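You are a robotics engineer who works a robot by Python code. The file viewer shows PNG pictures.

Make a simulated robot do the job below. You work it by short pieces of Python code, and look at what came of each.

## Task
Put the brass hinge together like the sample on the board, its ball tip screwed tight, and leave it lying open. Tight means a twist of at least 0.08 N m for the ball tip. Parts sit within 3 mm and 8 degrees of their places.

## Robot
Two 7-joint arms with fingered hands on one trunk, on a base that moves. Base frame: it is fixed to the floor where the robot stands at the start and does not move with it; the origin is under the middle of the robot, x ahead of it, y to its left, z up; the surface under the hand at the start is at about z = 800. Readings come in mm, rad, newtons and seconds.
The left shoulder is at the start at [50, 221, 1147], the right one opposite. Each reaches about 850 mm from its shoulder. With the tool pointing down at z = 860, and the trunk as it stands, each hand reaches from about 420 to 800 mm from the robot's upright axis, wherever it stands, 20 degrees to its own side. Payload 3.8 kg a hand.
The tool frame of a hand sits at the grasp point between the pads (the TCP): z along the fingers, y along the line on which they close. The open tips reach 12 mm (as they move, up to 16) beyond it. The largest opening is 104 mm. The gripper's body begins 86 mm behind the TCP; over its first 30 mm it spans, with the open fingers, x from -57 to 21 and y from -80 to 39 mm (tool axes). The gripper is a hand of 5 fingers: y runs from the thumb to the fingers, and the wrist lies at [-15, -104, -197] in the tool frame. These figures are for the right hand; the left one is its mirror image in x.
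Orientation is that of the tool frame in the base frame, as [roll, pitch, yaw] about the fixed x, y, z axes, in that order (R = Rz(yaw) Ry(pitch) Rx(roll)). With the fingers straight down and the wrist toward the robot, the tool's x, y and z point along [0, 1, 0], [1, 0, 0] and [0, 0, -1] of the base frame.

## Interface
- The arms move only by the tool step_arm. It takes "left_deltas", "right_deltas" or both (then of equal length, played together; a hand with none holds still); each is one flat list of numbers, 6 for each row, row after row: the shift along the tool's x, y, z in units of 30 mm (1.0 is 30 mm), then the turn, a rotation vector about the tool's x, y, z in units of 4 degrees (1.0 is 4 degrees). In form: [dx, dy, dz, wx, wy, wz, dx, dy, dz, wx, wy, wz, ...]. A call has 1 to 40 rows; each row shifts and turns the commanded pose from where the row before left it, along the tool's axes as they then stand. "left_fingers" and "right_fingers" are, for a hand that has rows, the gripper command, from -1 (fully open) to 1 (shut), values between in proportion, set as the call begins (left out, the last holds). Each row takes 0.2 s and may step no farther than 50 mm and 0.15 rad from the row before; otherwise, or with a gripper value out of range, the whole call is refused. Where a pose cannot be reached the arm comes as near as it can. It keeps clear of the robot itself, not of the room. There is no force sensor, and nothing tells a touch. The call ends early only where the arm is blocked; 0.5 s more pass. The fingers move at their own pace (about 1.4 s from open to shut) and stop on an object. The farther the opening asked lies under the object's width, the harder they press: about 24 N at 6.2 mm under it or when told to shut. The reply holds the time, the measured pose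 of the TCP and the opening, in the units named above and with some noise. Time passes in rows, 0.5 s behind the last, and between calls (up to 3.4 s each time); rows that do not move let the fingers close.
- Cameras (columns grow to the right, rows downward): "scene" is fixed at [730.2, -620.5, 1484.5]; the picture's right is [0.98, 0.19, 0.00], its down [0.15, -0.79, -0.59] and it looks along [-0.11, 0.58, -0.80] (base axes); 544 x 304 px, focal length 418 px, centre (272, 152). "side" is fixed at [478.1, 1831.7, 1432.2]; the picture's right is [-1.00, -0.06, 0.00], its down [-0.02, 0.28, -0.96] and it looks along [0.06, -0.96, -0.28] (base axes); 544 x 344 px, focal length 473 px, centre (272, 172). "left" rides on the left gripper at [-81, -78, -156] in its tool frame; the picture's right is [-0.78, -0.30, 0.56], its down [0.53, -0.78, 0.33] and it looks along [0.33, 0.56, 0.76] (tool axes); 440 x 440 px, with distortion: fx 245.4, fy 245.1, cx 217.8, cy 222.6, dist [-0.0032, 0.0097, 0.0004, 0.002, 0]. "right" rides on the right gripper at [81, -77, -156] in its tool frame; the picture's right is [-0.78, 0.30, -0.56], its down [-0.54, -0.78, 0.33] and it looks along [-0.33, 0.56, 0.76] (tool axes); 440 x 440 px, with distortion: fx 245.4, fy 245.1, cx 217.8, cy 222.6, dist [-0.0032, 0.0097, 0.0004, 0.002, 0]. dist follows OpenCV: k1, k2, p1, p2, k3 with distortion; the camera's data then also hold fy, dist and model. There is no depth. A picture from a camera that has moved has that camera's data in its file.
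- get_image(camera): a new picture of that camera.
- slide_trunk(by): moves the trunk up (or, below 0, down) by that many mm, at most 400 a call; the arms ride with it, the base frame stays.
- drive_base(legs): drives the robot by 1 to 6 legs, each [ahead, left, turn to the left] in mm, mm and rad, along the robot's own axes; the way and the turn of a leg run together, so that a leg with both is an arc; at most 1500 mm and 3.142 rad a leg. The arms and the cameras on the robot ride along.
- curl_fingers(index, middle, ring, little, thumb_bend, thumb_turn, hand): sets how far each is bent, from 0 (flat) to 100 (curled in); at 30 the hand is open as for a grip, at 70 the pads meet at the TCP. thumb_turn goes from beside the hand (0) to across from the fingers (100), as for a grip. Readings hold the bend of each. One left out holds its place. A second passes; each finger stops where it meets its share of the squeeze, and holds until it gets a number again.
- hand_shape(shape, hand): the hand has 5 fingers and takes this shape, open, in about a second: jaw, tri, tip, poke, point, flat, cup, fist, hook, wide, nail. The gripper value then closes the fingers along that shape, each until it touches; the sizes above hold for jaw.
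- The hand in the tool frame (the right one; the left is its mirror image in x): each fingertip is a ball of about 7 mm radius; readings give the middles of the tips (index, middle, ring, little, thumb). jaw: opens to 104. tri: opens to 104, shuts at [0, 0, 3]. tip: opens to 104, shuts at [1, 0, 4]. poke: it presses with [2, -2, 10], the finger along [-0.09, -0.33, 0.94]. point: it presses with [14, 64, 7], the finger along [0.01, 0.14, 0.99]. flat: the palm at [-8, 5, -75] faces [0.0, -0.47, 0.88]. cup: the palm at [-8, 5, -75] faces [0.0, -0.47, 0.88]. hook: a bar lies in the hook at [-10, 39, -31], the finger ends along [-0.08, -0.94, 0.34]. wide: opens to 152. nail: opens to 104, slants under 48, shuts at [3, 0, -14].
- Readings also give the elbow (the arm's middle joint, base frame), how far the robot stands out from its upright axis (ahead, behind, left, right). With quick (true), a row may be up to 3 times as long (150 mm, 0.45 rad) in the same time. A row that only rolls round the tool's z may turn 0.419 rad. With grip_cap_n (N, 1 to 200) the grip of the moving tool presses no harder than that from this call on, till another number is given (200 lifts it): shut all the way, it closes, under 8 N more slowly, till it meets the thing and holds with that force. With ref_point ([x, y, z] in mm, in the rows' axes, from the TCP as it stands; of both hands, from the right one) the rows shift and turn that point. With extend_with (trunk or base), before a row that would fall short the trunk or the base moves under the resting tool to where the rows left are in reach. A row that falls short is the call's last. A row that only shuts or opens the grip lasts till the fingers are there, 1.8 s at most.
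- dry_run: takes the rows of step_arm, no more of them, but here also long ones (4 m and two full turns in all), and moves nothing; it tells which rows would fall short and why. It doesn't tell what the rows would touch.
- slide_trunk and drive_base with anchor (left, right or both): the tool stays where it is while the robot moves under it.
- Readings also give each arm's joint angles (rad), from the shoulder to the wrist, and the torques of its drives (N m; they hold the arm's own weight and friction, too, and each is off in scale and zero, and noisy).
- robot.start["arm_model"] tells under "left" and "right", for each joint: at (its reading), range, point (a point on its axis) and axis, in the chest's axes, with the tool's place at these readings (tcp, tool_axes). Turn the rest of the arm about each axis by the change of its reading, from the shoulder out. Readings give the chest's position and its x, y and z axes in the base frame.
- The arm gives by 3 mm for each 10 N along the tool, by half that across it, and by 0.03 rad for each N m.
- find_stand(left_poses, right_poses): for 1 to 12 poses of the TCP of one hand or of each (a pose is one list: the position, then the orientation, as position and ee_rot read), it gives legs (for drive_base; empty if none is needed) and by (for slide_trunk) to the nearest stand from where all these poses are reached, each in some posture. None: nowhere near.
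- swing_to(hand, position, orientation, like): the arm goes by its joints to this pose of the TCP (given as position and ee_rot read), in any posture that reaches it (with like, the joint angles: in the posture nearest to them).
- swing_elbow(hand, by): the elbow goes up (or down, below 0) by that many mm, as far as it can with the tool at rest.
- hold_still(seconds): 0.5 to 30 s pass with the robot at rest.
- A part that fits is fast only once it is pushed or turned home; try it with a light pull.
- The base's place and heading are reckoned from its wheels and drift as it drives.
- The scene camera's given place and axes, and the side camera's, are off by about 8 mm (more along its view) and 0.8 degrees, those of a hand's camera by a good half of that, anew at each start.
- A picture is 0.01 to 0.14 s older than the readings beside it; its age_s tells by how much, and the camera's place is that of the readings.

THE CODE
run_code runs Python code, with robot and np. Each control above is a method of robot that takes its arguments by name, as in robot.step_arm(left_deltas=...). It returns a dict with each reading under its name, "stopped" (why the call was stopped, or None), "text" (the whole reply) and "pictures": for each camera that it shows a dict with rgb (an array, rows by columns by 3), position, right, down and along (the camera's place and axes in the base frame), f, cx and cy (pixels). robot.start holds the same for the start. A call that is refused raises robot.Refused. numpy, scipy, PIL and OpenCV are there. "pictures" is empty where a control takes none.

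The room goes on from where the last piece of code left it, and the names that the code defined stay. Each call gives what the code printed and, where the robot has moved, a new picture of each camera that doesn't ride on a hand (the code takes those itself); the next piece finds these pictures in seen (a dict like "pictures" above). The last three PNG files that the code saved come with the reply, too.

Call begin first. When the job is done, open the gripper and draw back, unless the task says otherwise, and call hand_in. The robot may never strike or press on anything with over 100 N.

Request:
begin()

```text
The code runs in /workdir/runs/start0.
clock: 0.0
left_position: [574.0, 111.0, 875.8]
left_ee_rot: [3.142, -0.001, 1.572]
left_width: 103.6
left_shape: jaw
left_bend: [30.0, 30.0, 30.0, 30.0, 30.0, 97.0]
left_fingertips: [[-5.9, 57.9, 3.2], [11.2, 59.2, 4.4], [28.9, 60.3, 0.0], [43.6, 57.0, -18.7], [0.4, -59.7, 2.8]]
left_joint angles: [0.668, 0.194, -0.422, 1.782, 0.126, -1.593, 0.449]
left_joint torques: [13.85, -2.48, 3.72, 5.31, -0.31, 0.71, 0.04]
left_elbow: [218.7, 264.9, 910.1]
right_position: [497.1, -329.1, 847.8]
right_ee_rot: [3.14, 0.0, 1.572]
right_width: 103.4
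right_shape: jaw
right_bend: [30.0, 30.0, 30.0, 30.0, 30.0, 97.0]
right_fingertips: [[6.9, 57.5, 3.2], [-11.1, 59.5, 4.2], [-27.9, 58.3, 0.3], [-42.2, 56.9, -18.8], [-0.6, -58.4, 2.6]]
right_joint angles: [0.192, 0.805, 0.0, 2.037, 0.663, -1.326, 0.339]
right_joint torques: [8.64, 6.49, 5.68, 4.72, -0.24, 0.75, -0.05]
right_elbow: [90.9, -430.3, 945.0]
trunk travel left (down, up): [-225.0, 231.0]
robot x, y, heading: [-0.1, -2.3, 0.001]
stands out: [651.0, 316.0, 330.0, 508.0]
chest position: [11.0, -0.9, 1152.4]
chest axes: [[0.99, 0.0, -0.1411], [0.0, 1.0, 0.0001], [0.1411, -0.0001, 0.99]]
at 0 s; pictures: scene, side
```

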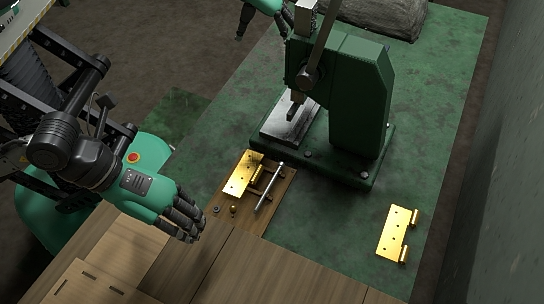

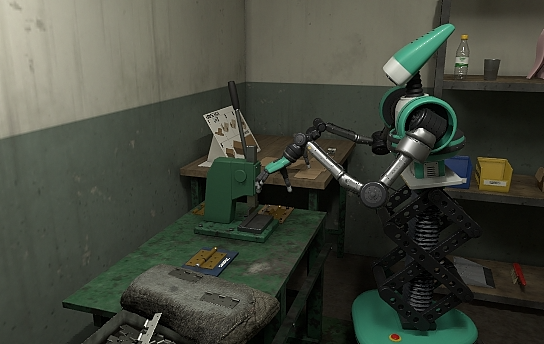

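```python
from PIL import Image
import cv2, os
print(robot.start.keys())
def save(p,name,scale=2,crop=None):
    im=p['rgb']
    if crop: im=im[crop[1]:crop[3],crop[0]:crop[2]]
    im=cv2.resize(np.ascontiguousarray(im),None,fx=scale,fy=scale,interpolation=cv2.INTER_CUBIC)
    Image.fromarray(im).save(name)
P={}
for c in ['scene','side','left','right']:
    r=robot.get_image(camera=c)
    P[c]=r['pictures'][c]
    print(c,{k:v for k,v in P[c].items() if k!='rgb'})
save(P['scene'],'scene.png',3)
save(P['left'],'left.png',2)
save(P['right'],'right.png',2)
print(robot.start['arm_model'])
```

```text
dict_keys(['stopped', 'text', 'clock', 'left_position', 'left_ee_rot', 'left_width', 'left_shape', 'left_bend', 'left_fingertips', 'left_joint angles', 'left_joint torques', 'left_elbow', 'right_position', 'right_ee_rot', 'right_width', 'right_shape', 'right_bend', 'right_fingertips', 'right_joint angles', 'right_joint torques', 'right_elbow', 'trunk travel left (down, up)', 'robot x, y, heading', 'stands out', 'chest position', 'chest axes', 'pictures', 'arm_model'])
scene {'position': array([ 730.2, -620.5, 1484.5]), 'right': array([0.982 , 0.1887, 0.    ]), 'down': array([ 0.1517, -0.7893, -0.5949]), 'along': array([-0.1122,  0.5842, -0.8038]), 'f': 417.6, 'cx': 272.0, 'cy': 152.0, 'age_s': 0.12}
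side {'position': array([ 478.1, 1831.7, 1432.2]), 'right': array([-0.9981, -0.0619,  0.    ]), 'down': array([-0.0173,  0.2792, -0.9601]), 'along': array([ 0.0594, -0.9582, -0.2797]), 'f': 472.6, 'cx': 272.0, 'cy': 172.0, 'age_s': 0.118}
left {'position': array([ 498.2,   30.1, 1030.3]), 'right': array([-0.2965, -0.7764, -0.5562]), 'down': array([-0.777 ,  0.5347, -0.3322]), 'along': array([ 0.5552,  0.3337, -0.7618]), 'f': 245.4, 'cx': 217.8, 'cy': 222.6, 'fy': 245.1, 'dist': array([-0.0032,  0.0097,  0.0004,  0.002 ,  0.    ]), 'model': 'radial', 'age_s': 0.109}
right {'position': array([ 419.4, -249. , 1004. ]), 'right': array([ 0.2974, -0.7747,  0.5581]), 'down': array([-0.7766, -0.5364, -0.3306]), 'along': array([ 0.5554, -0.335 , -0.7611]), 'f': 245.4, 'cx': 217.8, 'cy': 222.6, 'fy': 245.1, 'dist': array([-0.0032,  0.0097,  0.0004,  0.002 ,  0.    ]), 'model': 'radial', 'age_s': 0.111}
{'left': {'at': [0.66881, 0.19356, -0.42307, 1.78268, 0.12619, -1.59383, 0.44942], 'range': [[-1.15192, 2.96706], [-0.40143, 2.56563], [-2.56563, 2.56563], [0.03491, 2.51327], [-2.86234, 2.86234], [-2.00713, 2.00713], [-3.00197, 3.00197]], 'point': [[39.7, 152.2, 0.2], [39.7, 221.2, 0.2], [93.0, 238.0, -67.2], [240.1, 265.4, -209.7], [327.4, 222.9, -160.1], [465.5, 126.1, -14.2], [504.5, 126.1, -53.0]], 'axis': [[0.0, -1.0, 0.0001], [0.7844, 0.0, 0.6203], [-0.6087, -0.1924, 0.7697], [-0.2132, -0.8948, -0.3922], [-0.6192, 0.4342, -0.6543], [-0.3065, -0.9007, -0.3077], [-0.7085, 0.0, 0.7057]], 'slides': [False, False, False, False, False, False, False], 'tcp': [596.7, 111.1, -194.7], 'tool_axes': [[-0.0001, 1.0, 0.0], [0.99, 0.0001, 0.1411], [0.1411, 0.0, -0.99]]}, 'right': {'at': [0.19251, 0.8039, 0.00052, 2.03593, 0.66235, -1.3261, 0.33859], 'range': [[-1.15192, 2.96706], [-0.40143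, 2.56563], [-2.56563, 2.56563], [0.03491, 2.51327], [-2.86234, 2.86234], [-2.00713, 2.00713], [-3.00197, 3.00197]], 'point': [[39.7, -152.0, 0.2], [39.7, -221.0, 0.2], [51.3, -284.1, -59.4], [107.5, -431.3, -193.0], [209.9, -416.5, -158.4], [392.2, -344.5, -52.0], [431.2, -344.5, -90.8]], 'axis': [[0.0, -1.0, 0.0001], [-0.9815, 0.0, -0.1915], [0.1329, -0.7201, -0.681], [-0.1384, -0.6939, 0.7067], [0.8175, 0.3227, 0.477], [0.2347, -0.943, 0.2358], [0.7082, -0.0003, -0.706]], 'slides': [False, False, False, False, False, False, False], 'tcp': [523.4, -329.6, -232.6], 'tool_axes': [[-0.0002, 1.0, -0.0006], [0.99, 0.0003, 0.1408], [0.1408, -0.0005, -0.99]]}}
at 0 s; pictures: scene.png, left.png, right.png
```

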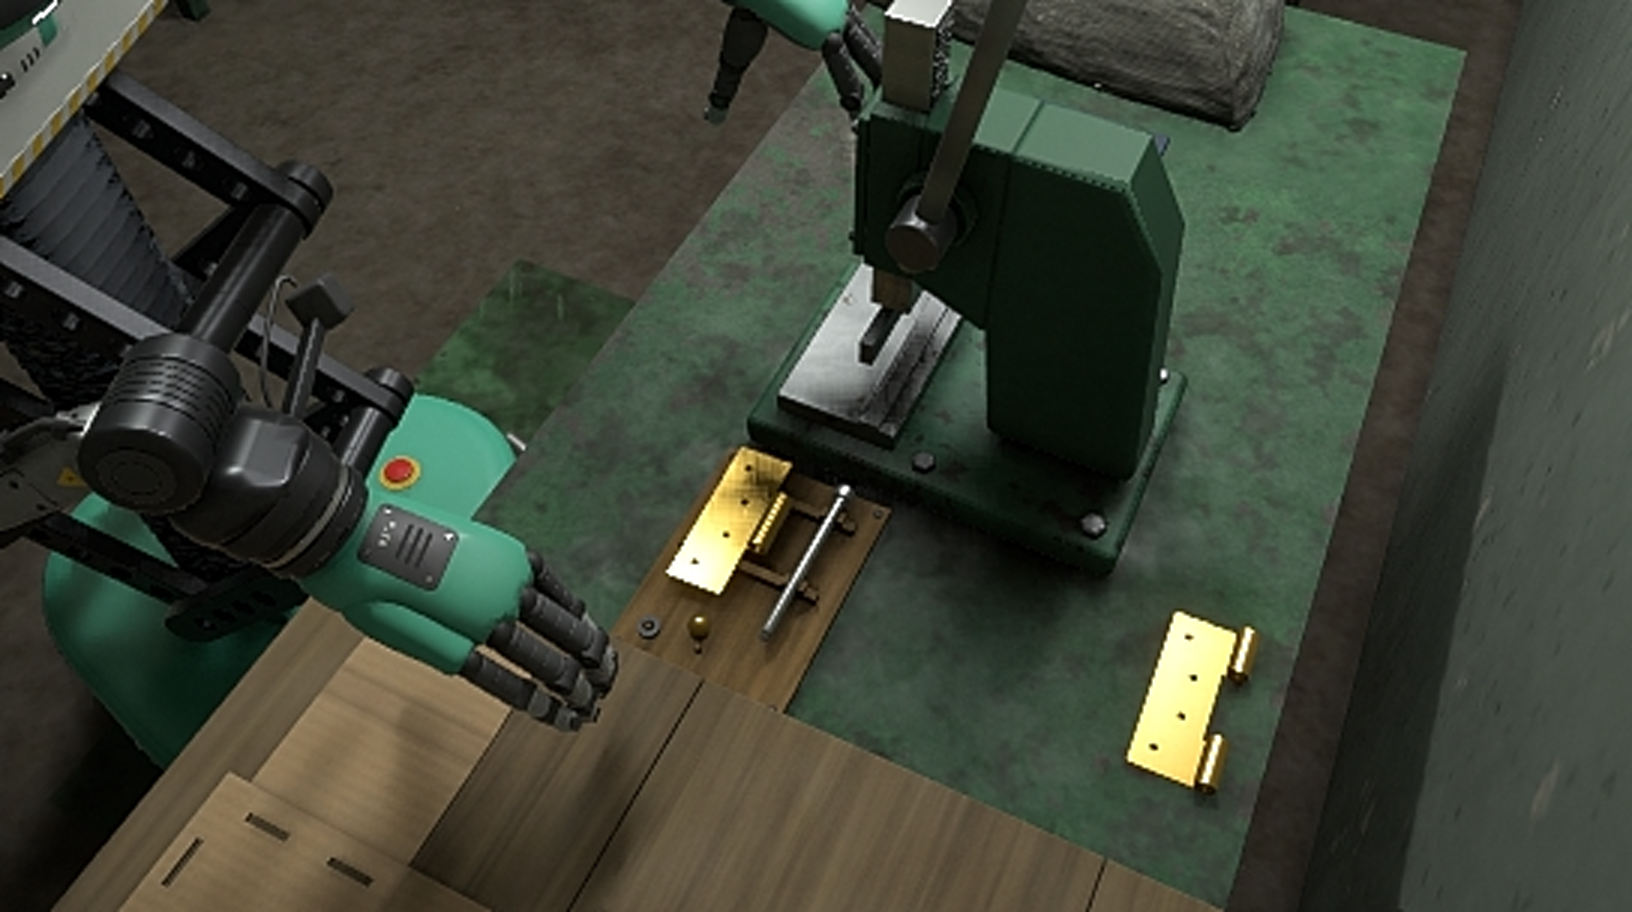

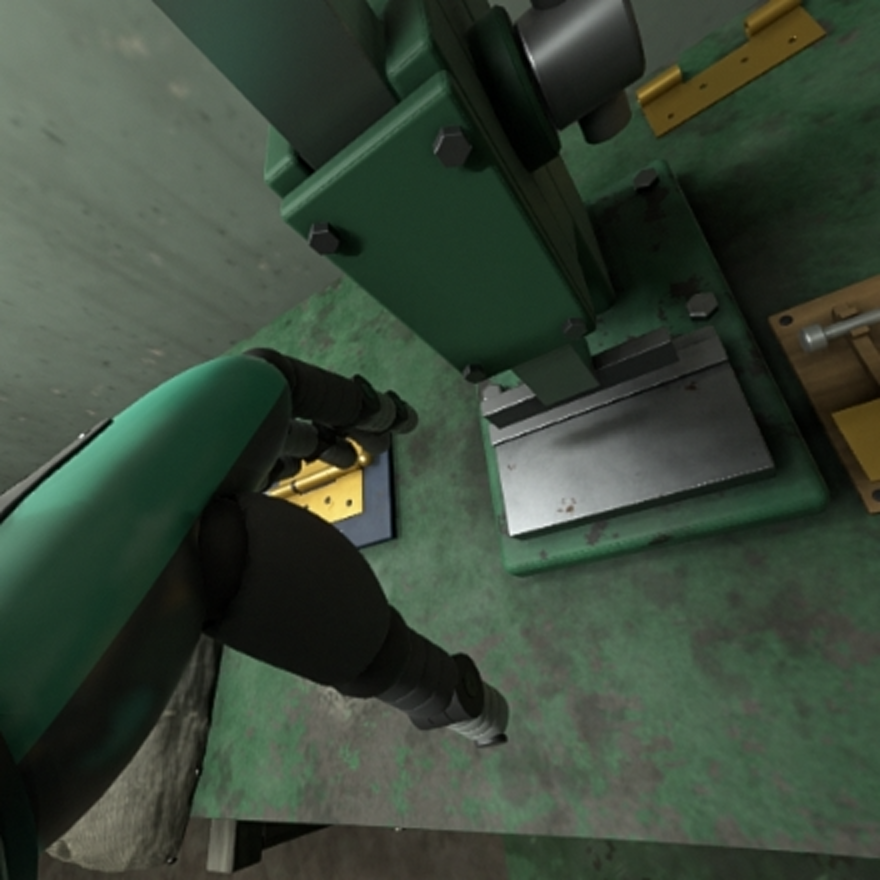

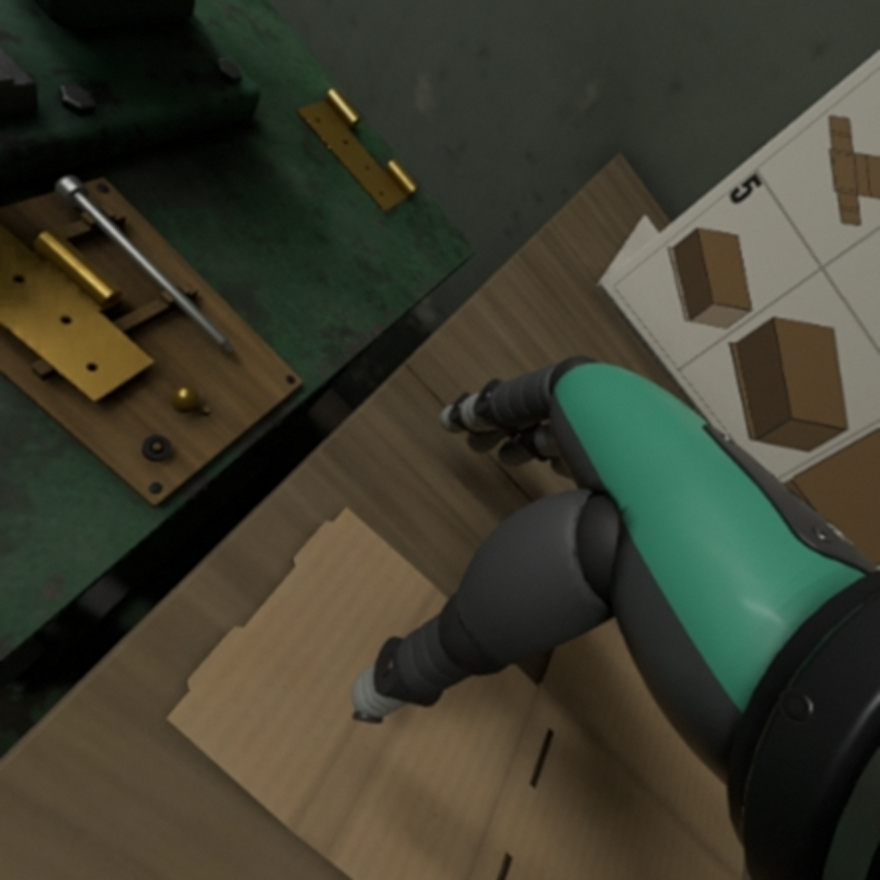

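```python
save(P['scene'],'a.png',8,(190,135,320,250))
save(P['side'],'b.png',5,(150,130,350,320))
save(P['right'],'c.png',5,(0,60,180,270))
```

```text
at 0 s; pictures: a.png, b.png, c.png
```

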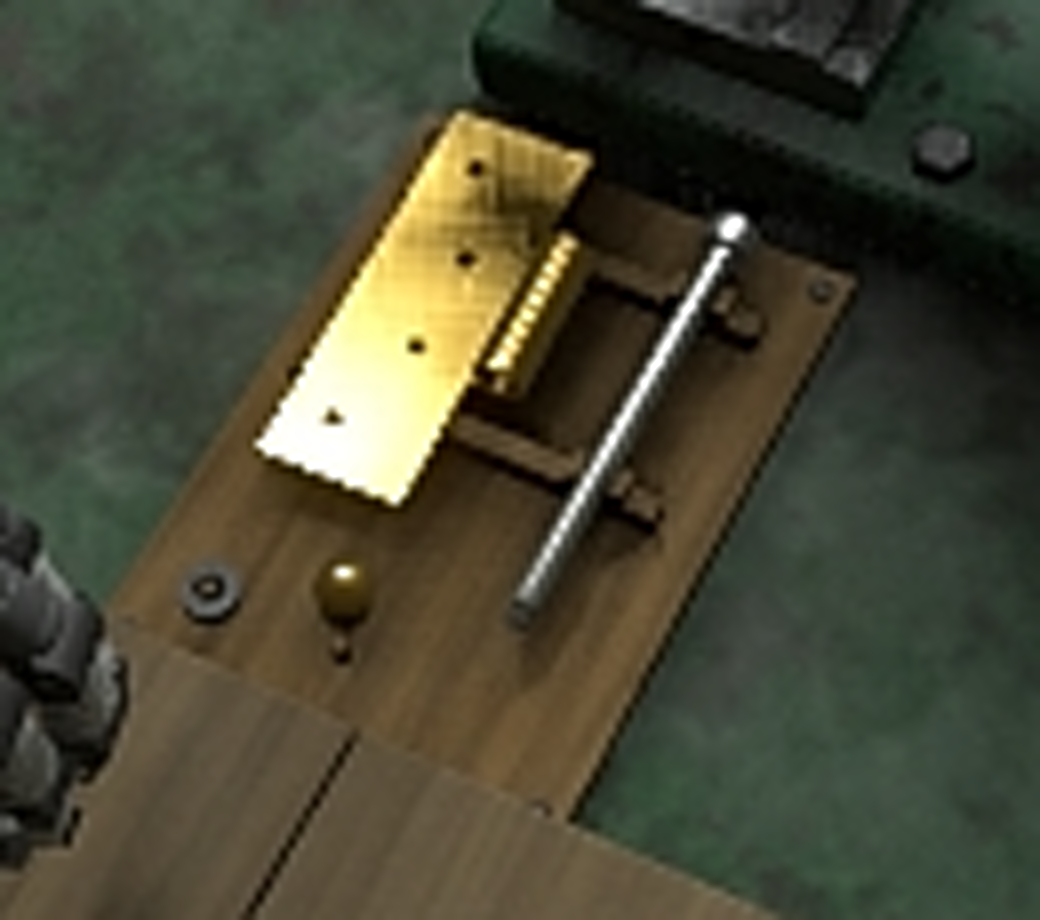

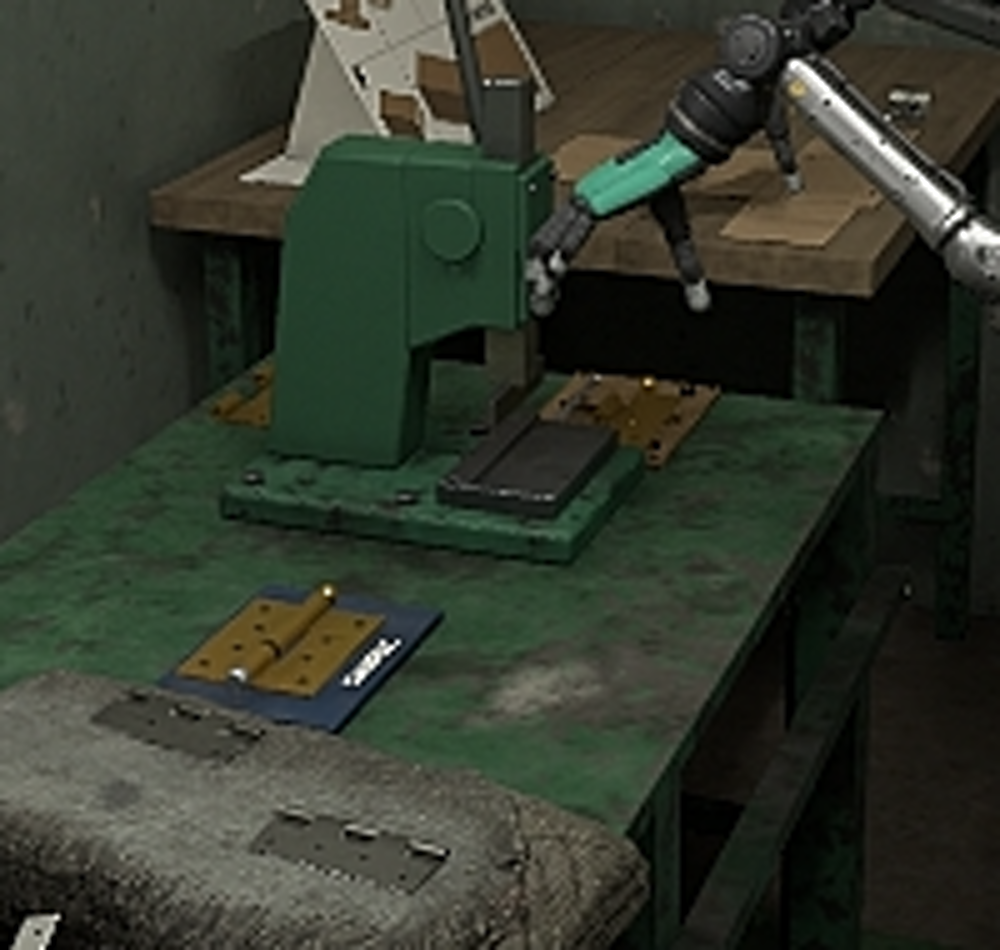

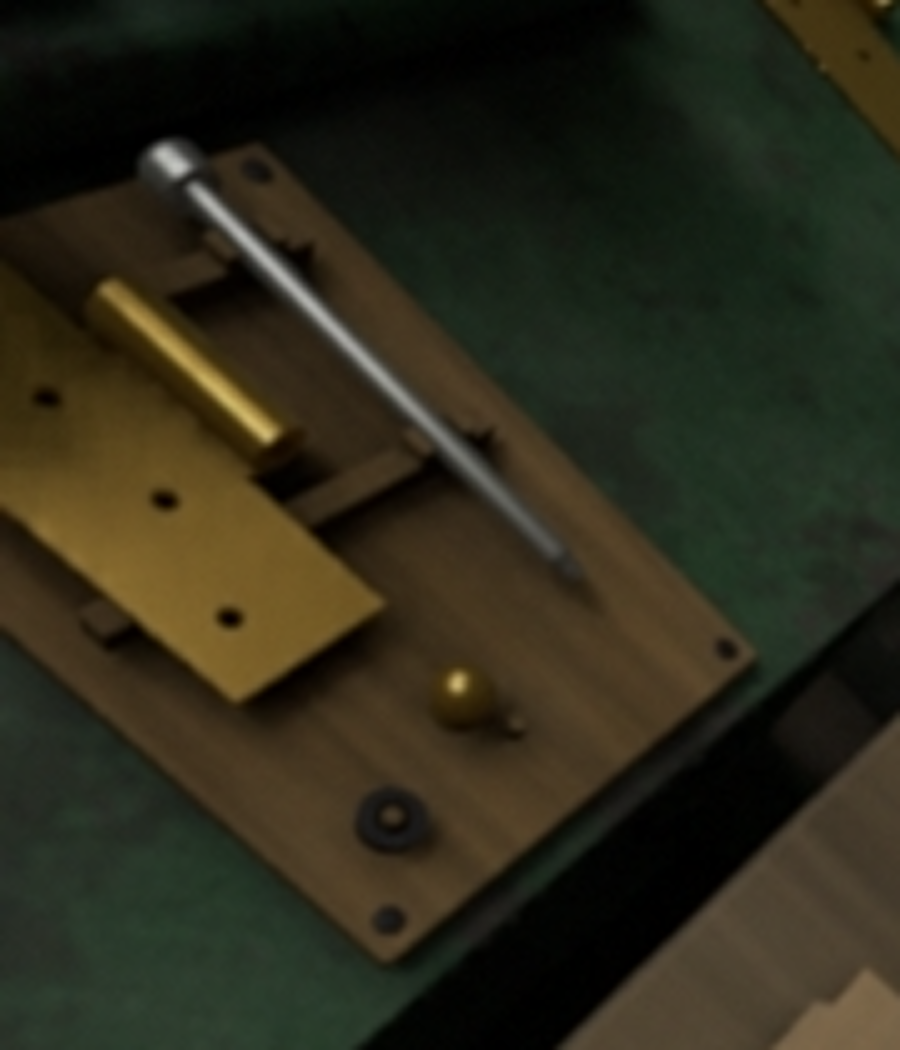

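```python
from scipy.spatial.transform import Rotation as Rot
np.set_printoptions(precision=3,suppress=True,linewidth=160)
def camR(p): 
    M=np.array([p['right'],p['down'],p['along']]).T
    U,S,Vt=np.linalg.svd(M); return U@Vt
def Kof(p): return np.array([[p['f'],0,p['cx']],[0,p.get('fy',p['f']),p['cy']],[0,0,1.]])
def ray(p,uv):
    d=np.array(p.get('dist',np.zeros(5)),float)
    n=cv2.undistortPoints(np.array([[uv]],float),Kof(p),d)[0,0]
    v=camR(p)@np.array([n[0],n[1],1.]); return np.array(p['position'],float),v/np.linalg.norm(v)
def proj(p,X):
    X=np.atleast_2d(np.array(X,float))
    Xc=(X-p['position'])@camR(p)
    d=np.array(p.get('dist',np.zeros(5)),float)
    uv,_=cv2.projectPoints(Xc,np.zeros(3),np.zeros(3),Kof(p),d)
    return uv[:,0,:]
def onz(p,uv,z):
    o,v=ray(p,uv); return o+v*(z-o[2])/v[2]
def tri(obs):
    A=np.zeros((3,3));b=np.zeros(3);rs=[]
    for p,uv in obs:
        o,v=ray(p,uv);M=np.eye(3)-np.outer(v,v);A+=M;b+=M@o;rs.append((o,M))
    X=np.linalg.solve(A,b)
    return X,np.array([np.linalg.norm(M@(X-o)) for o,M in rs])
sc=lambda u,v:(P['scene'],(190+u/8-.5,135+v/8-.5))
rt=lambda u,v:(P['right'],(u/5-.5,60+v/5-.5))
print('ball',tri([sc(343,592),rt(462,697)]))
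print('washer',tri([sc(210,590),rt(392,820)]))
print('pinhead',tri([sc(733,228),rt(172,172)]))
print('pintip',tri([sc(517,618),rt(572,570)]))
print('board corner',tri([sc(858,278),rt(257,143)]))
print('leaf c1',tri([sc(255,447),rt(240,703)]))
print('leaf c2',tri([sc(400,507),rt(385,603)]))
print('leafB',tri([(P['scene'],(1127/3,760/3)),(P['right'],(388/2,211/2))]))
print('leafB',tri([(P['scene'],(1177/3,611/3)),(P['right'],(299/2,108/2)),(P['left'],(657/2,137/2))]))
```

```text
ball (array([ 564.826, -212.661,  696.707]), array([1.57, 1.57]))
washer (array([ 529.474, -217.607,  695.092]), array([1.286, 1.286]))
pinhead (array([646.482, -83.171, 699.318]), array([5.401, 5.401]))
pintip (array([ 612.225, -213.742,  699.383]), array([2.33, 2.33]))
board corner (array([683.35 , -80.646, 682.081]), array([4.456, 4.456]))
leaf c1 (array([ 532.374, -179.508,  706.16 ]), array([2.144, 2.144]))
leaf c2 (array([ 574.287, -186.341,  699.672]), array([1.758, 1.758]))
leafB (array([ 872.879, -247.947,  674.039]), array([3.027, 3.027]))
leafB (array([ 903.764, -125.382,  673.851]), array([4.116, 3.354, 1.218]))
at 0 s; pictures: none, as the robot has not moved
```

```python
S=P['scene'];D=P['side']
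s3=lambda u,v:(u/3-.33,v/3-.33)
for n,uv,z in [('press base FR',(750,420),700),('press base BR',(1115,555),700),('press base BL',(1187,377),700),('table back',(1467,50),675),('table back2',(1225,900),675),('table front',(825,65),675),('table front2',(480,500),675),
  ('wood edge',(310,600),800),('wood edge2',(1225,910),800),('leafB1',(1177,611),677),('leafB2',(1127,760),677),('leafB k1',(1249,630),685),('leafB k2',(1207,793),685)]:
    print(n,onz(S,s3(*uv),z))
d5=lambda u,v:(150+u/5-.4,130+v/5-.4)
for n,uv,z in [('sample ball',(330,591),690),('sample head',(238,676),690),('press base FL',(572,540),700),('press base BL',(222,495),700),('tbl corner',(882,410),675),('wood corner',(872,265),800),('wood corner2',(150,192),800)]:
    print(n,onz(D,d5(*uv),z))
print('lever top',tri([(D,(231,82)),(S,s3(1010,0))]))
print('hub',tri([(S,s3(912,245)),(P['left'],(640/2,20/2))]))
print('ram top',tri([(S,s3(915,10)),(D,d5(505,78))]))
print('head top',tri([(S,s3(1150,135)),(D,d5(325,145))]))
```

```text
press base FR [561.348 -24.378 700.   ]
press base BR [853.121 -97.066 700.   ]
press base BL [902.426  86.709 700.   ]
table back [1191.636  623.965  675.   ]
table back2 [ 938.719 -327.918  675.   ]
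table front [529.128 470.459 675.   ]
table front2 [ 365.65  -123.184  675.   ]
wood edge [ 343.605 -292.469  800.   ]
wood edge2 [ 906.512 -378.483  800.   ]
leafB1 [ 903.885 -121.949  677.   ]
leafB2 [ 872.894 -245.583  677.   ]
leafB k1 [ 953.421 -132.93   685.   ]
leafB k2 [ 924.543 -262.59   685.   ]
sample ball [778.86  281.137 690.   ]
sample head [817.286 415.236 690.   ]
press base FL [609.135 203.361 700.   ]
press base BL [890.056 135.072 700.   ]
tbl corner [ 360.206 -148.542  675.   ]
wood corner [ 371.511 -180.367  800.   ]
wood corner2 [1070.977 -376.168  800.   ]
lever top (array([ 752.353, -217.983, 1230.058]), array([30.044, 30.044]))
hub (array([676.843, -38.574, 920.492]), array([4.579, 4.579]))
ram top (array([ 665.114,   67.102, 1022.999]), array([4.796, 4.796]))
head top (array([816.489,  49.303, 963.173]), array([1.667, 1.667]))
at 0 s; pictures: none, as the robot has not moved
```

```python
import time
ST=dict(robot.start)
def upd(r):
    global ST
    for k,v in r.items():
        if k not in('pictures','text'): ST[k]=v
    if r.get('stopped'): print('STOPPED:',r['stopped'])
    return r
def pose(h,r=None):
    r=r or ST
    return np.array(r[h+'_position'],float),Rot.from_euler('xyz',r[h+'_ee_rot']).as_matrix()
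def rotv(v): return Rot.from_rotvec(v).as_matrix()
def Rz(d): return rotv([0,0,np.radians(d)])
def Rax(a,d): a=np.array(a,float);return rotv(a/np.linalg.norm(a)*np.radians(d))
R0=np.array([[0,1,0],[1,0,0],[0,0,-1.]]).T
CMD={h:pose(h) for h in('left','right')}
def rows_between(a,b,step=25,astep=5,n=None):
    (p0,Ra),(p1,Rb)=a,b
    w=Rot.from_matrix(Ra.T@Rb).as_rotvec()
    if n is None: n=max(1,int(np.ceil(max(np.linalg.norm(p1-p0)/step,np.degrees(np.linalg.norm(w))/astep)-1e-9)))
    return [(p0+(p1-p0)*(i+1)/n,Ra@rotv(w*(i+1)/n)) for i in range(n)]
def deltas(start,poses):
    out=[];p,R=start
    for q,Q in poses:
        out+=list(R.T@(q-p)/30)+list(np.degrees(Rot.from_matrix(R.T@Q).as_rotvec())/4);p,R=q,Q
    return [float(x) for x in out]
def show(h):
    p,R=pose(h);c,C=CMD[h]
    print(h,'pos',p,'err',p-c,'aerr',np.degrees(Rot.from_matrix(R@C.T).as_rotvec()),'w',ST[h+'_width'],'q',np.array(ST[h+'_joint angles']),'t',ST['clock'])
def play(h,poses,fingers=None,quiet=False,**kw):
    r=None
    for i in range(0,len(poses),40):
        ch=poses[i:i+40]
        a={h+'_deltas':deltas(CMD[h],ch)}
        if fingers is not None: a[h+'_fingers']=float(fingers)
        r=upd(robot.step_arm(**a,**kw))
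        CMD[h]=ch[-1]
        if r['stopped']:
            print(r['text'][:600]);CMD[h]=pose(h);break
    if not quiet: show(h)
    return r
def path(h,wps,step=25,astep=5):
    cur=CMD[h];out=[]
    for p,R in wps:
        nxt=(np.array(p,float) if p is not None else cur[0],R if R is not None else cur[1])
        out+=rows_between(cur,nxt,step,astep);cur=nxt
    return out
def go(h,p=None,R=None,step=25,astep=5,**kw): return play(h,path(h,[(p,R)],step,astep),**kw)
def gos(h,wps,step=25,astep=5,**kw): return play(h,path(h,wps,step,astep),**kw)
def dry(h,wps):
    cur=CMD[h];ps=[]
    for p,R in wps:
        cur=(np.array(p,float) if p is not None else cur[0],R if R is not None else cur[1]);ps.append(cur)
    r=robot.dry_run(**{h+'_deltas':deltas(CMD[h],ps)});print(r['text'][:900]);return r
def pic(c,n=1):
    ims=[];ps=[]
    for i in range(n):
        r=robot.get_image(camera=c);p=r['pictures'][c];ims.append(p['rgb'].astype(np.float32));ps.append(p)
    p=dict(ps[-1]);p['rgb']=np.clip(np.mean(ims,0)+.5,0,255).astype(np.uint8)
    for k in('position','right','down','along'): p[k]=np.mean([q[k] for q in ps],0)
    return p
dry('left',[([560,200,900],R0),([690,300,830],R0)])
r=gos('left',[([560,200,900],R0),([660,300,850],R0)])
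print(r['text'])
L1=pic('left');save(L1,'l.png',2)
```

```text
every row is in reach
left fingertips at the last pose, as now bent (base frame): [[749.0, 294.0, 826.0], [750.0, 311.0, 825.0], [751.0, 328.0, 829.0], [748.0, 343.0, 848.0], [632.0, 300.0, 827.0]]
left pos [662.1 298.4 848.4] err [ 2.1 -1.6 -1.6] aerr [-0.115  0.149  0.012] w 103.6 q [ 0.81   0.379 -0.175  1.326  0.393 -1.306  0.07 ] t 2.5
clock: 2.5
left_position: [662.1, 298.4, 848.4]
left_ee_rot: [-3.139, 0.002, 1.571]
left_width: 103.6
left_shape: jaw
left_bend: [30.0, 30.0, 30.0, 30.0, 30.0, 97.0]
left_fingertips: [[-5.9, 57.9, 3.2], [11.2, 59.2, 4.4], [28.9, 60.3, 0.0], [43.6, 57.0, -18.7], [0.4, -59.7, 2.8]]
left_joint angles: [0.81, 0.379, -0.175, 1.326, 0.393, -1.306, 0.07]
left_joint torques: [15.67, 2.54, 4.4, 5.87, -0.14, 0.84, -0.03]
left_elbow: [243.9, 326.3, 949.2]
right_position: [497.4, -329.0, 847.4]
right_ee_rot: [3.14, 0.0, 1.572]
right_width: 103.4
right_shape: jaw
right_bend: [30.0, 30.0, 30.0, 30.0, 30.0, 97.0]
right_fingertips: [[6.9, 57.5, 3.2], [-11.1, 59.5, 4.2], [-27.9, 58.3, 0.3], [-42.2, 56.9, -18.8], [-0.6, -58.4, 2.6]]
right_joint angles: [0.192, 0.803, 0.0, 2.035, 0.661, -1.325, 0.339]
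right_joint torques: [9.08, 6.35, 5.64, 4.61, -0.22, 0.69, -0.04]
right_elbow: [90.9, -430.3, 945.0]
left joints allow a turn about the tool's z of: [1.047, -1.571]
trunk travel left (down, up): [-225.0, 231.0]
robot x, y, heading: [-0.1, -2.3, 0.001]
stands out: [738.0, 316.0, 387.0, 508.0]
chest position: [11.2, -0.7, 1152.4]
chest axes: [[0.99, 0.0, -0.1412], [0.0, 1.0, -0.0001], [0.1412, 0.0001, 0.99]]
at 2 s; pictures: scene, side, l.png
```

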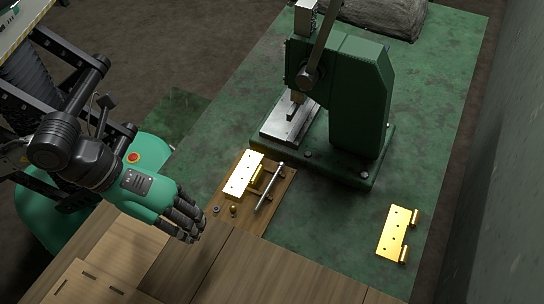

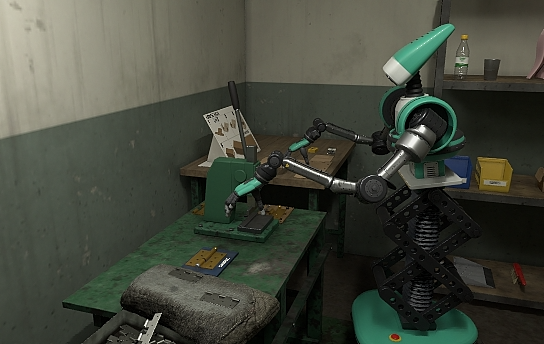

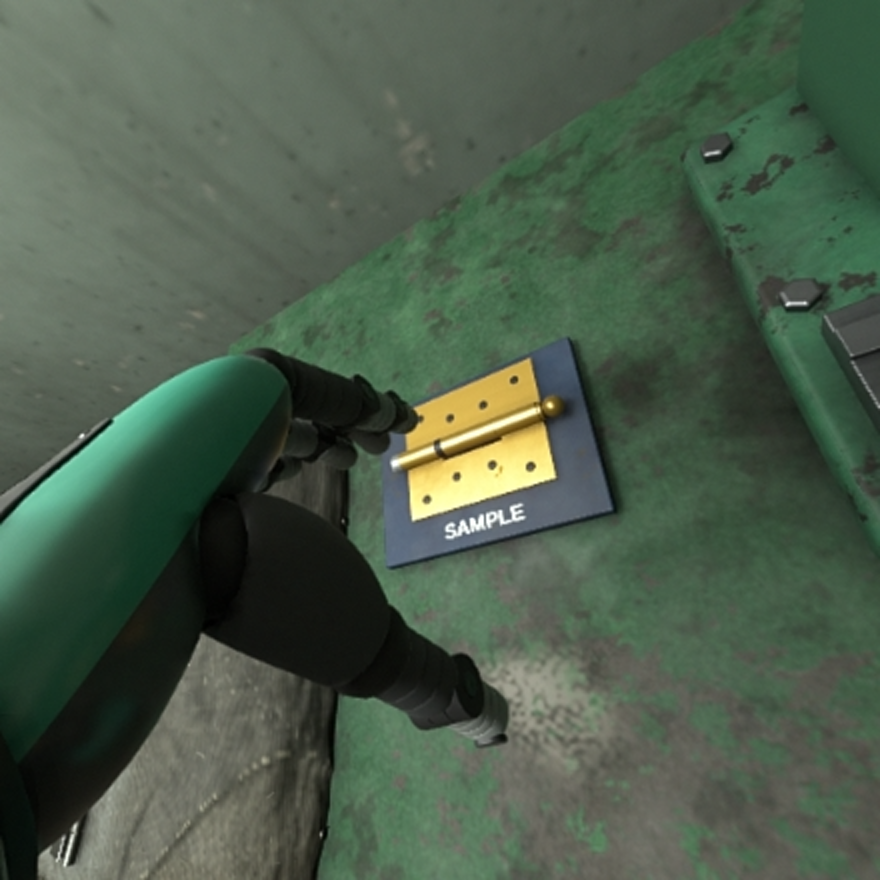

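```python
l2=lambda u,v:(u/2-.25,v/2-.25)
for n,uv,z in [('bag',(348,500),690),('bag',(330,800),690),('ball',(553,406),692),('head',(395,464),692),('board',(570,338),682),('board',(617,512),682),('board',(387,568),682),('pressBL',(690,160),700),('press',(880,490),700)]:
    print(n,onz(L1,l2(*uv),z))
Rt=Rz(-14)@R0
r=upd(robot.slide_trunk(by=-100)); 
for h in CMD: CMD[h]=pose(h);show(h)
```

```text
bag [818.942 455.706 690.   ]
bag [605.938 533.405 690.   ]
ball [781.25  255.178 692.   ]
head [820.419 396.15  692.   ]
board [831.172 219.032 682.   ]
board [693.218 255.564 682.   ]
board [744.088 439.066 682.   ]
pressBL [887.414  83.739 700.   ]
press [636.499 143.438 700.   ]
STOPPED: the arm was blocked; the commanded pose is now the measured one
left pos [659.7 299.4 781.4] err [0. 0. 0.] aerr [0. 0. 0.] w 103.6 q [ 0.806  0.403 -0.15   1.442  0.401 -1.344  0.087] t 3.9
right pos [ 501.7 -330.5  809.5] err [0. 0. 0.] aerr [0. 0. 0.] w 99.3 q [ 0.229  0.845  0.068  2.126  0.693 -1.372  0.374] t 3.9
at 4 s; pictures: scene, side
```

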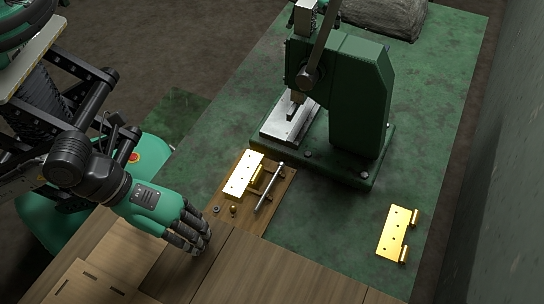

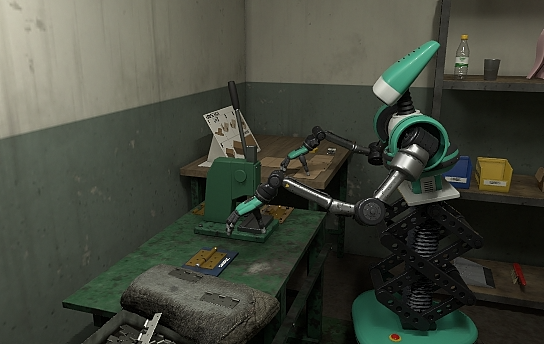

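```python
print(r['text'])
r=go('right',CMD['right'][0]+[0,0,90],R0)
print(r['text'])
R1=pic('right');save(R1,'r.png',2)
```

```text
clock: 3.9
left_position: [659.7, 299.4, 781.4]
left_ee_rot: [-3.135, 0.002, 1.569]
left_width: 103.6
left_shape: jaw
left_bend: [30.0, 30.0, 30.0, 30.0, 30.0, 97.0]
left_fingertips: [[-5.9, 57.9, 3.2], [11.2, 59.2, 4.4], [28.9, 60.3, 0.0], [43.6, 57.0, -18.7], [0.4, -59.7, 2.8]]
left_joint angles: [0.806, 0.403, -0.15, 1.442, 0.401, -1.344, 0.087]
left_joint torques: [15.5, 2.74, 4.34, 5.11, -0.05, 0.73, 0.03]
left_elbow: [245.2, 332.6, 871.8]
right_position: [501.7, -330.5, 809.5]
right_ee_rot: [3.125, 0.011, 1.564]
right_width: 99.3
right_shape: jaw
right_bend: [32.0, 31.0, 31.0, 30.0, 18.0, 97.0]
right_fingertips: [[5.5, 56.4, 2.5], [-10.8, 58.6, 4.1], [-28.6, 57.6, -0.1], [-42.2, 56.9, -18.8], [0.9, -62.6, 1.0]]
right_joint angles: [0.229, 0.845, 0.068, 2.126, 0.693, -1.372, 0.374]
right_joint torques: [4.72, 5.1, 3.25, 1.99, -0.06, 0.36, -0.1]
right_elbow: [101.2, -444.8, 891.4]
trunk travel left (down, up): [-170.0, 286.0]
robot x, y, heading: [-0.1, -2.5, 0.001]
stands out: [737.0, 316.0, 395.0, 518.0]
chest position: [32.7, -0.7, 1091.5]
chest axes: [[0.9763, -0.0005, -0.2166], [0.0005, 1.0, 0.0], [0.2166, -0.0001, 0.9763]]
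stopped: the arm was blocked; the commanded pose is now the measured one
right pos [ 504.  -332.9  896. ] err [ 2.3 -2.4 -3.5] aerr [-0.114 -0.091  0.126] w 95.7 q [ 0.45   0.913  0.08   2.14   0.853 -1.583  0.393] t 5.2
clock: 5.2
left_position: [660.6, 300.2, 780.4]
left_ee_rot: [-3.135, 0.002, 1.571]
left_width: 103.6
left_shape: jaw
left_bend: [30.0, 30.0, 30.0, 30.0, 30.0, 97.0]
left_fingertips: [[-5.9, 57.9, 3.2], [11.2, 59.2, 4.4], [28.9, 60.3, 0.0], [43.6, 57.0, -18.7], [0.4, -59.7, 2.8]]
left_joint angles: [0.808, 0.401, -0.15, 1.436, 0.401, -1.342, 0.087]
left_joint torques: [14.94, 2.01, 4.09, 5.34, -0.03, 0.78, 0.02]
left_elbow: [248.4, 331.0, 873.7]
right_position: [504.0, -332.9, 896.0]
right_ee_rot: [3.14, 0.002, 1.573]
right_width: 95.7
right_shape: jaw
right_bend: [32.0, 31.0, 31.0, 30.0, 33.0, 97.0]
right_fingertips: [[5.5, 56.4, 2.5], [-10.8, 58.6, 4.1], [-28.6, 57.6, -0.1], [-42.2, 56.9, -18.8], [0.0, -59.0, 1.5]]
right_joint angles: [0.45, 0.913, 0.08, 2.14, 0.853, -1.583, 0.393]
right_joint torques: [8.98, 6.95, 5.68, 2.77, -0.2, 0.73, -0.03]
right_elbow: [139.2, -453.7, 920.5]
right joints allow a turn about the tool's z of: [2.443, -3.316]
trunk travel left (down, up): [-170.0, 286.0]
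robot x, y, heading: [-0.1, -2.3, 0.001]
stands out: [737.0, 316.0, 395.0, 532.0]
chest position: [33.0, -0.4, 1091.9]
chest axes: [[0.9763, 0.0, -0.2164], [0.0, 1.0, -0.0001], [0.2164, 0.0001, 0.9763]]
at 5 s; pictures: scene, side, r.png
```

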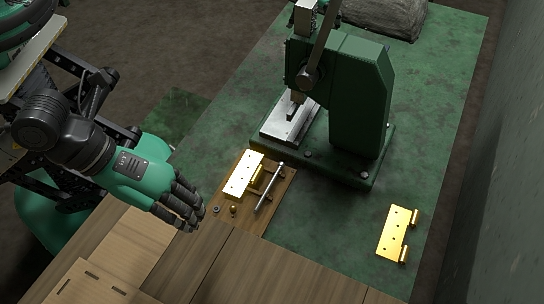

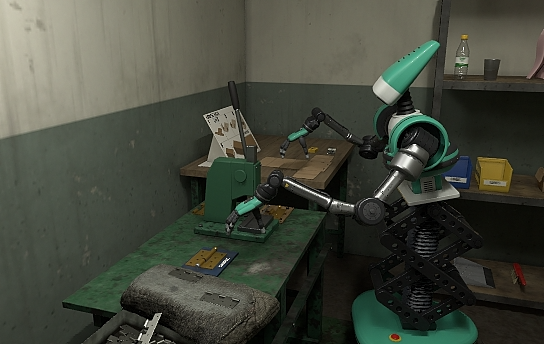

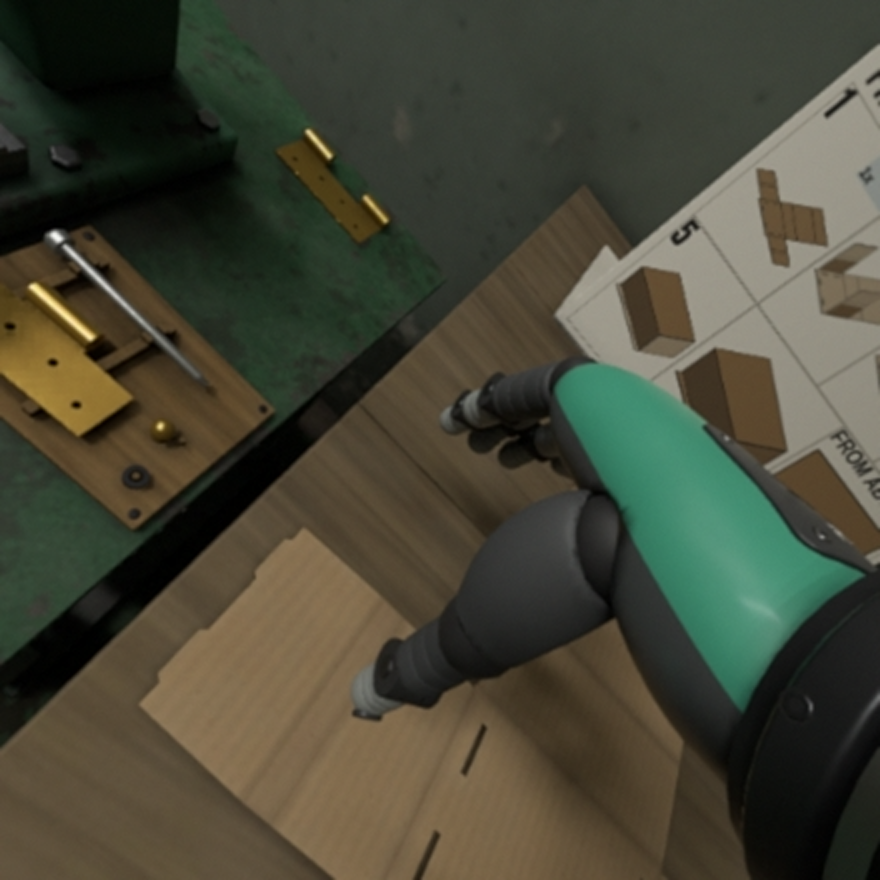

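```python
dry('left',[([780,330,740],Rt)])
r=go('left',[780,330,740],Rt)
L2=pic('left',4);save(L2,'l.png',2)
save(L2,'l2.png',6,(140,180,340,340))
```

```text
left hand would fall short: row 1 (row 1: the arm is stretched; short by 23.0 mm and 0.035 rad; the last pose is in reach with the trunk moved by -150.0 mm; with extend_with the robot looks for a place from which the rows are in reach)
left fingertips at the last pose, as now bent (base frame): [[835.0, 312.0, 736.0], [841.0, 328.0, 735.0], [846.0, 344.0, 739.0], [846.0, 359.0, 758.0], [723.0, 346.0, 737.0]]
left pos [758.4 325.9 744.7] err [-21.6  -4.1   4.7] aerr [0.462 0.225 2.726] w 103.6 q [ 1.386  0.262 -0.202  0.311  0.576 -0.897 -0.499] t 9.0
at 9 s; pictures: scene, side, l.png, l2.png
```

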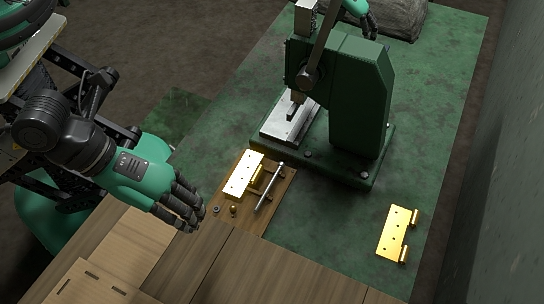

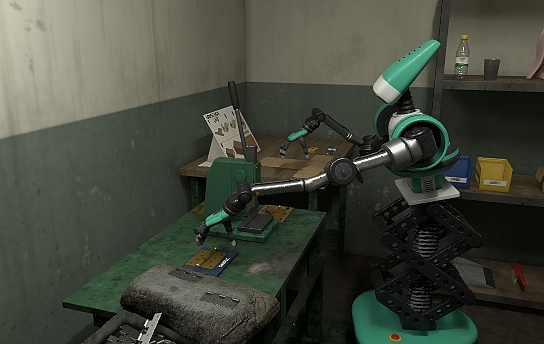

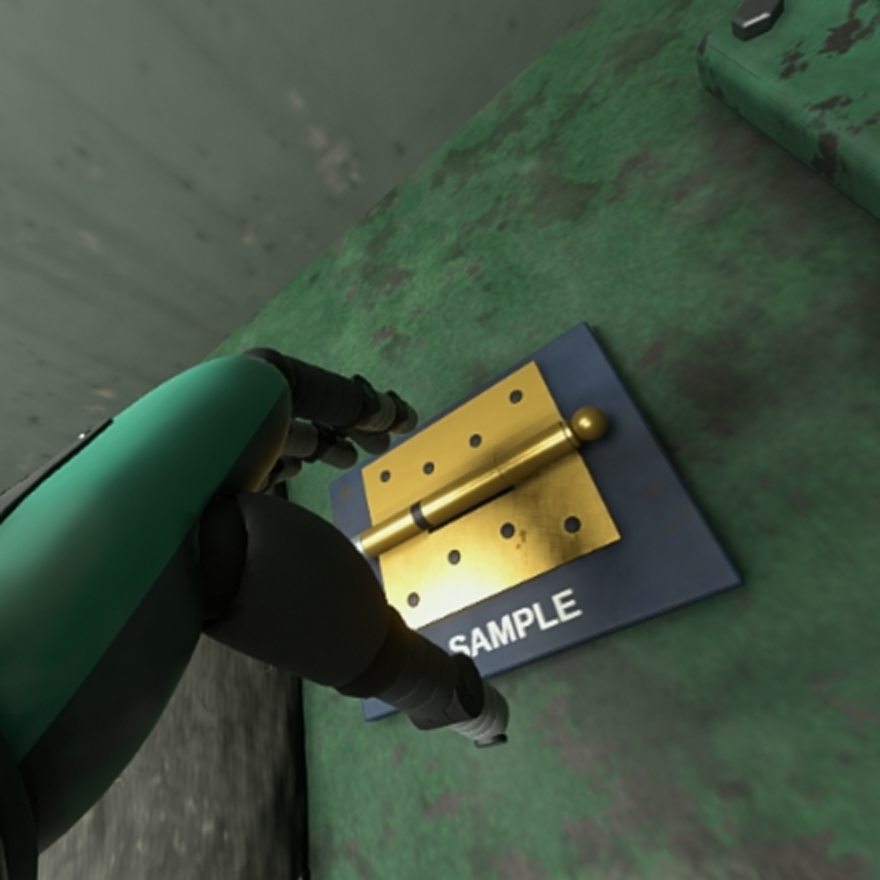

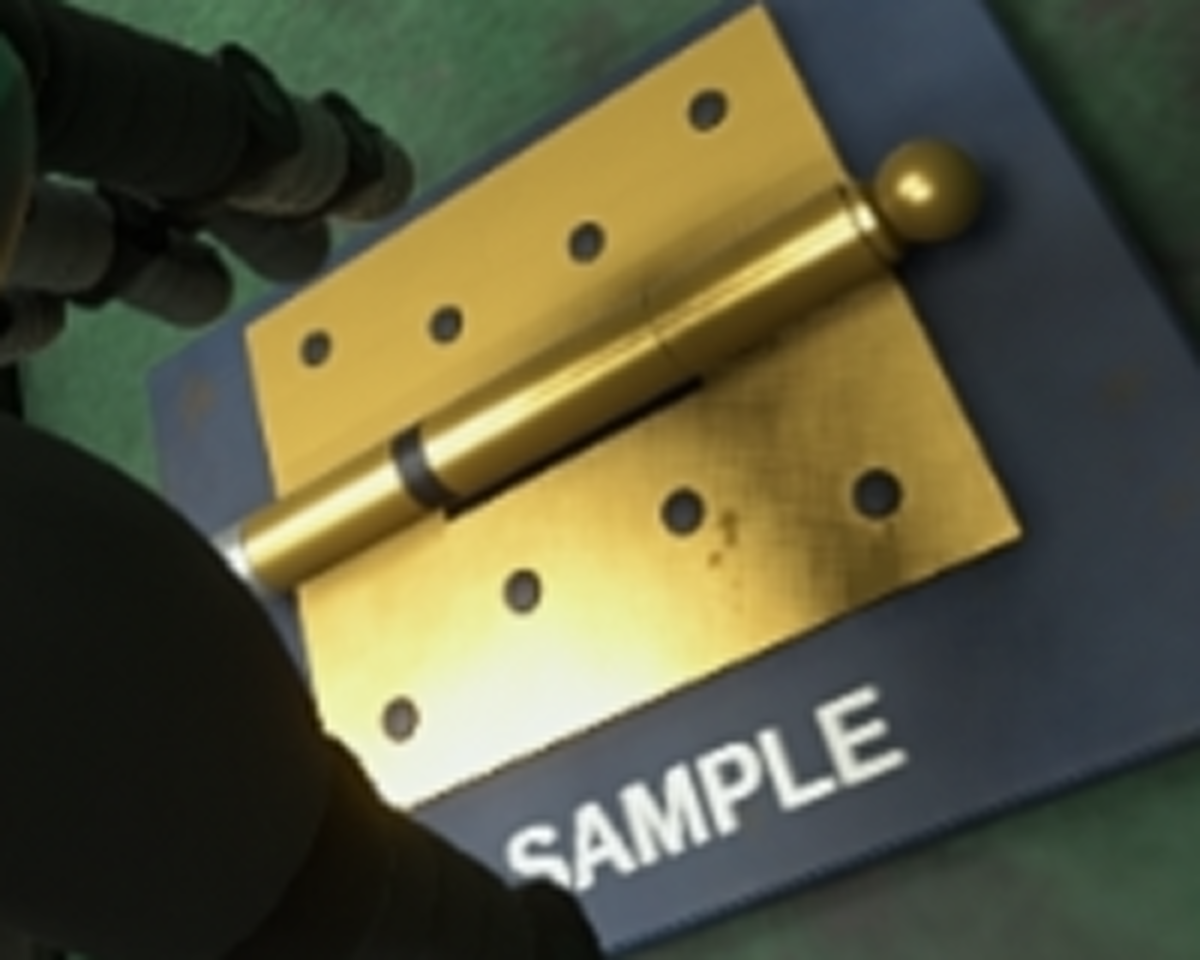

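```python
CMD['left']=pose('left')
def reach(h,poses):
    for i in range(0,1):
        ps=poses if len(poses)<=40 else [poses[j] for j in np.unique(np.linspace(0,len(poses)-1,40).round().astype(int))]
        r=robot.dry_run(**{h+'_deltas':deltas(CMD[h],ps)})
        if not r['text'].startswith('every row'):
            raise Exception('not in reach: '+r['text'][:700])
def gos(h,wps,step=25,astep=5,check=True,**kw):
    ps=path(h,wps,step,astep)
    if check: reach(h,ps)
    return play(h,ps,**kw)
def go(h,p=None,R=None,step=25,astep=5,**kw): return gos(h,[(p,R)],step,astep,**kw)
def ortho(p,c,yaw,z,W,H,s=5,grid=10):
    # picture: right = -v (robot's right), up = u (ahead)
    u=Rz(yaw)[:,0];v=Rz(yaw)[:,1]
    a,b=np.meshgrid((np.arange(int(W*s))-W*s/2)/s,(np.arange(int(H*s))-H*s/2)/s)
    X=np.array([c[0],c[1],z])+(-a)[...,None]*v+(-b)[...,None]*u
    uv=projf(p,X.reshape(-1,3)).reshape(X.shape[0],X.shape[1],2).astype(np.float32)
    im=cv2.remap(np.ascontiguousarray(p['rgb']),uv[...,0],uv[...,1],cv2.INTER_CUBIC)
    if grid:
        for g in np.arange(-(W//2//grid)*grid,W/2,grid):
            x=int(W*s/2+g*s);cv2.line(im,(x,0),(x,8),(255,0,0),1);cv2.putText(im,str(int(-g)),(x-8,20),0,.35,(255,255,255),1)
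        for g in np.arange(-(H//2//grid)*grid,H/2,grid):
            y=int(H*s/2+g*s);cv2.line(im,(0,y),(8,y),(255,0,0),1);cv2.putText(im,str(int(-g)),(10,y+4),0,.35,(255,255,255),1)
    return im
def projf(p,X):
    Xc=(np.atleast_2d(X)-p['position'])@camR(p)
    x=Xc[:,0]/Xc[:,2];y=Xc[:,1]/Xc[:,2];k1,k2,p1,p2,k3=p.get('dist',np.zeros(5))
    r2=x*x+y*y;f=1+k1*r2+k2*r2*r2+k3*r2**3
    xd=x*f+2*p1*x*y+p2*(r2+2*x*x);yd=y*f+p1*(r2+2*y*y)+2*p2*x*y
    return np.stack([p['f']*xd+p['cx'],p.get('fy',p['f'])*yd+p['cy']],1)
def sv(im,n): Image.fromarray(im).save(n)
r=go('left',[740,385,765],Rz(-10)@R0)
L3=pic('left',4);save(L3,'l.png',2)
o2=lambda u,v:(L2,(140+(u+.5)/6-.5,180+(v+.5)/6-.5))
for a,b in [((707,108),(514,380)),((877,493),(530,467)),((400,719),(427,500)),((928,191),(553,406))]:
    print(tri([o2(*a),(L1,l2(*b))]))
sv(ortho(L2,(798,328),-15,683,190,130,6),'o1.png');sv(ortho(L3,(798,328),-15,683,190,130,6),'o2.png')
```

```text
left pos [740.7 386.5 767.2] err [0.7 1.5 2.2] aerr [-0.514  0.057 -0.244] w 103.6 q [ 1.307  0.38  -0.148  0.483  0.625 -1.018 -0.534] t 12.5
(array([823.17 , 271.145, 690.275]), array([0.502, 0.502]))
(array([752.558, 291.797, 685.501]), array([0.678, 0.678]))
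(array([781.456, 386.022, 676.84 ]), array([0.211, 0.211]))
(array([780.868, 254.909, 693.155]), array([0.327, 0.327]))
at 13 s; pictures: scene, side, l.png, o1.png, o2.png
```

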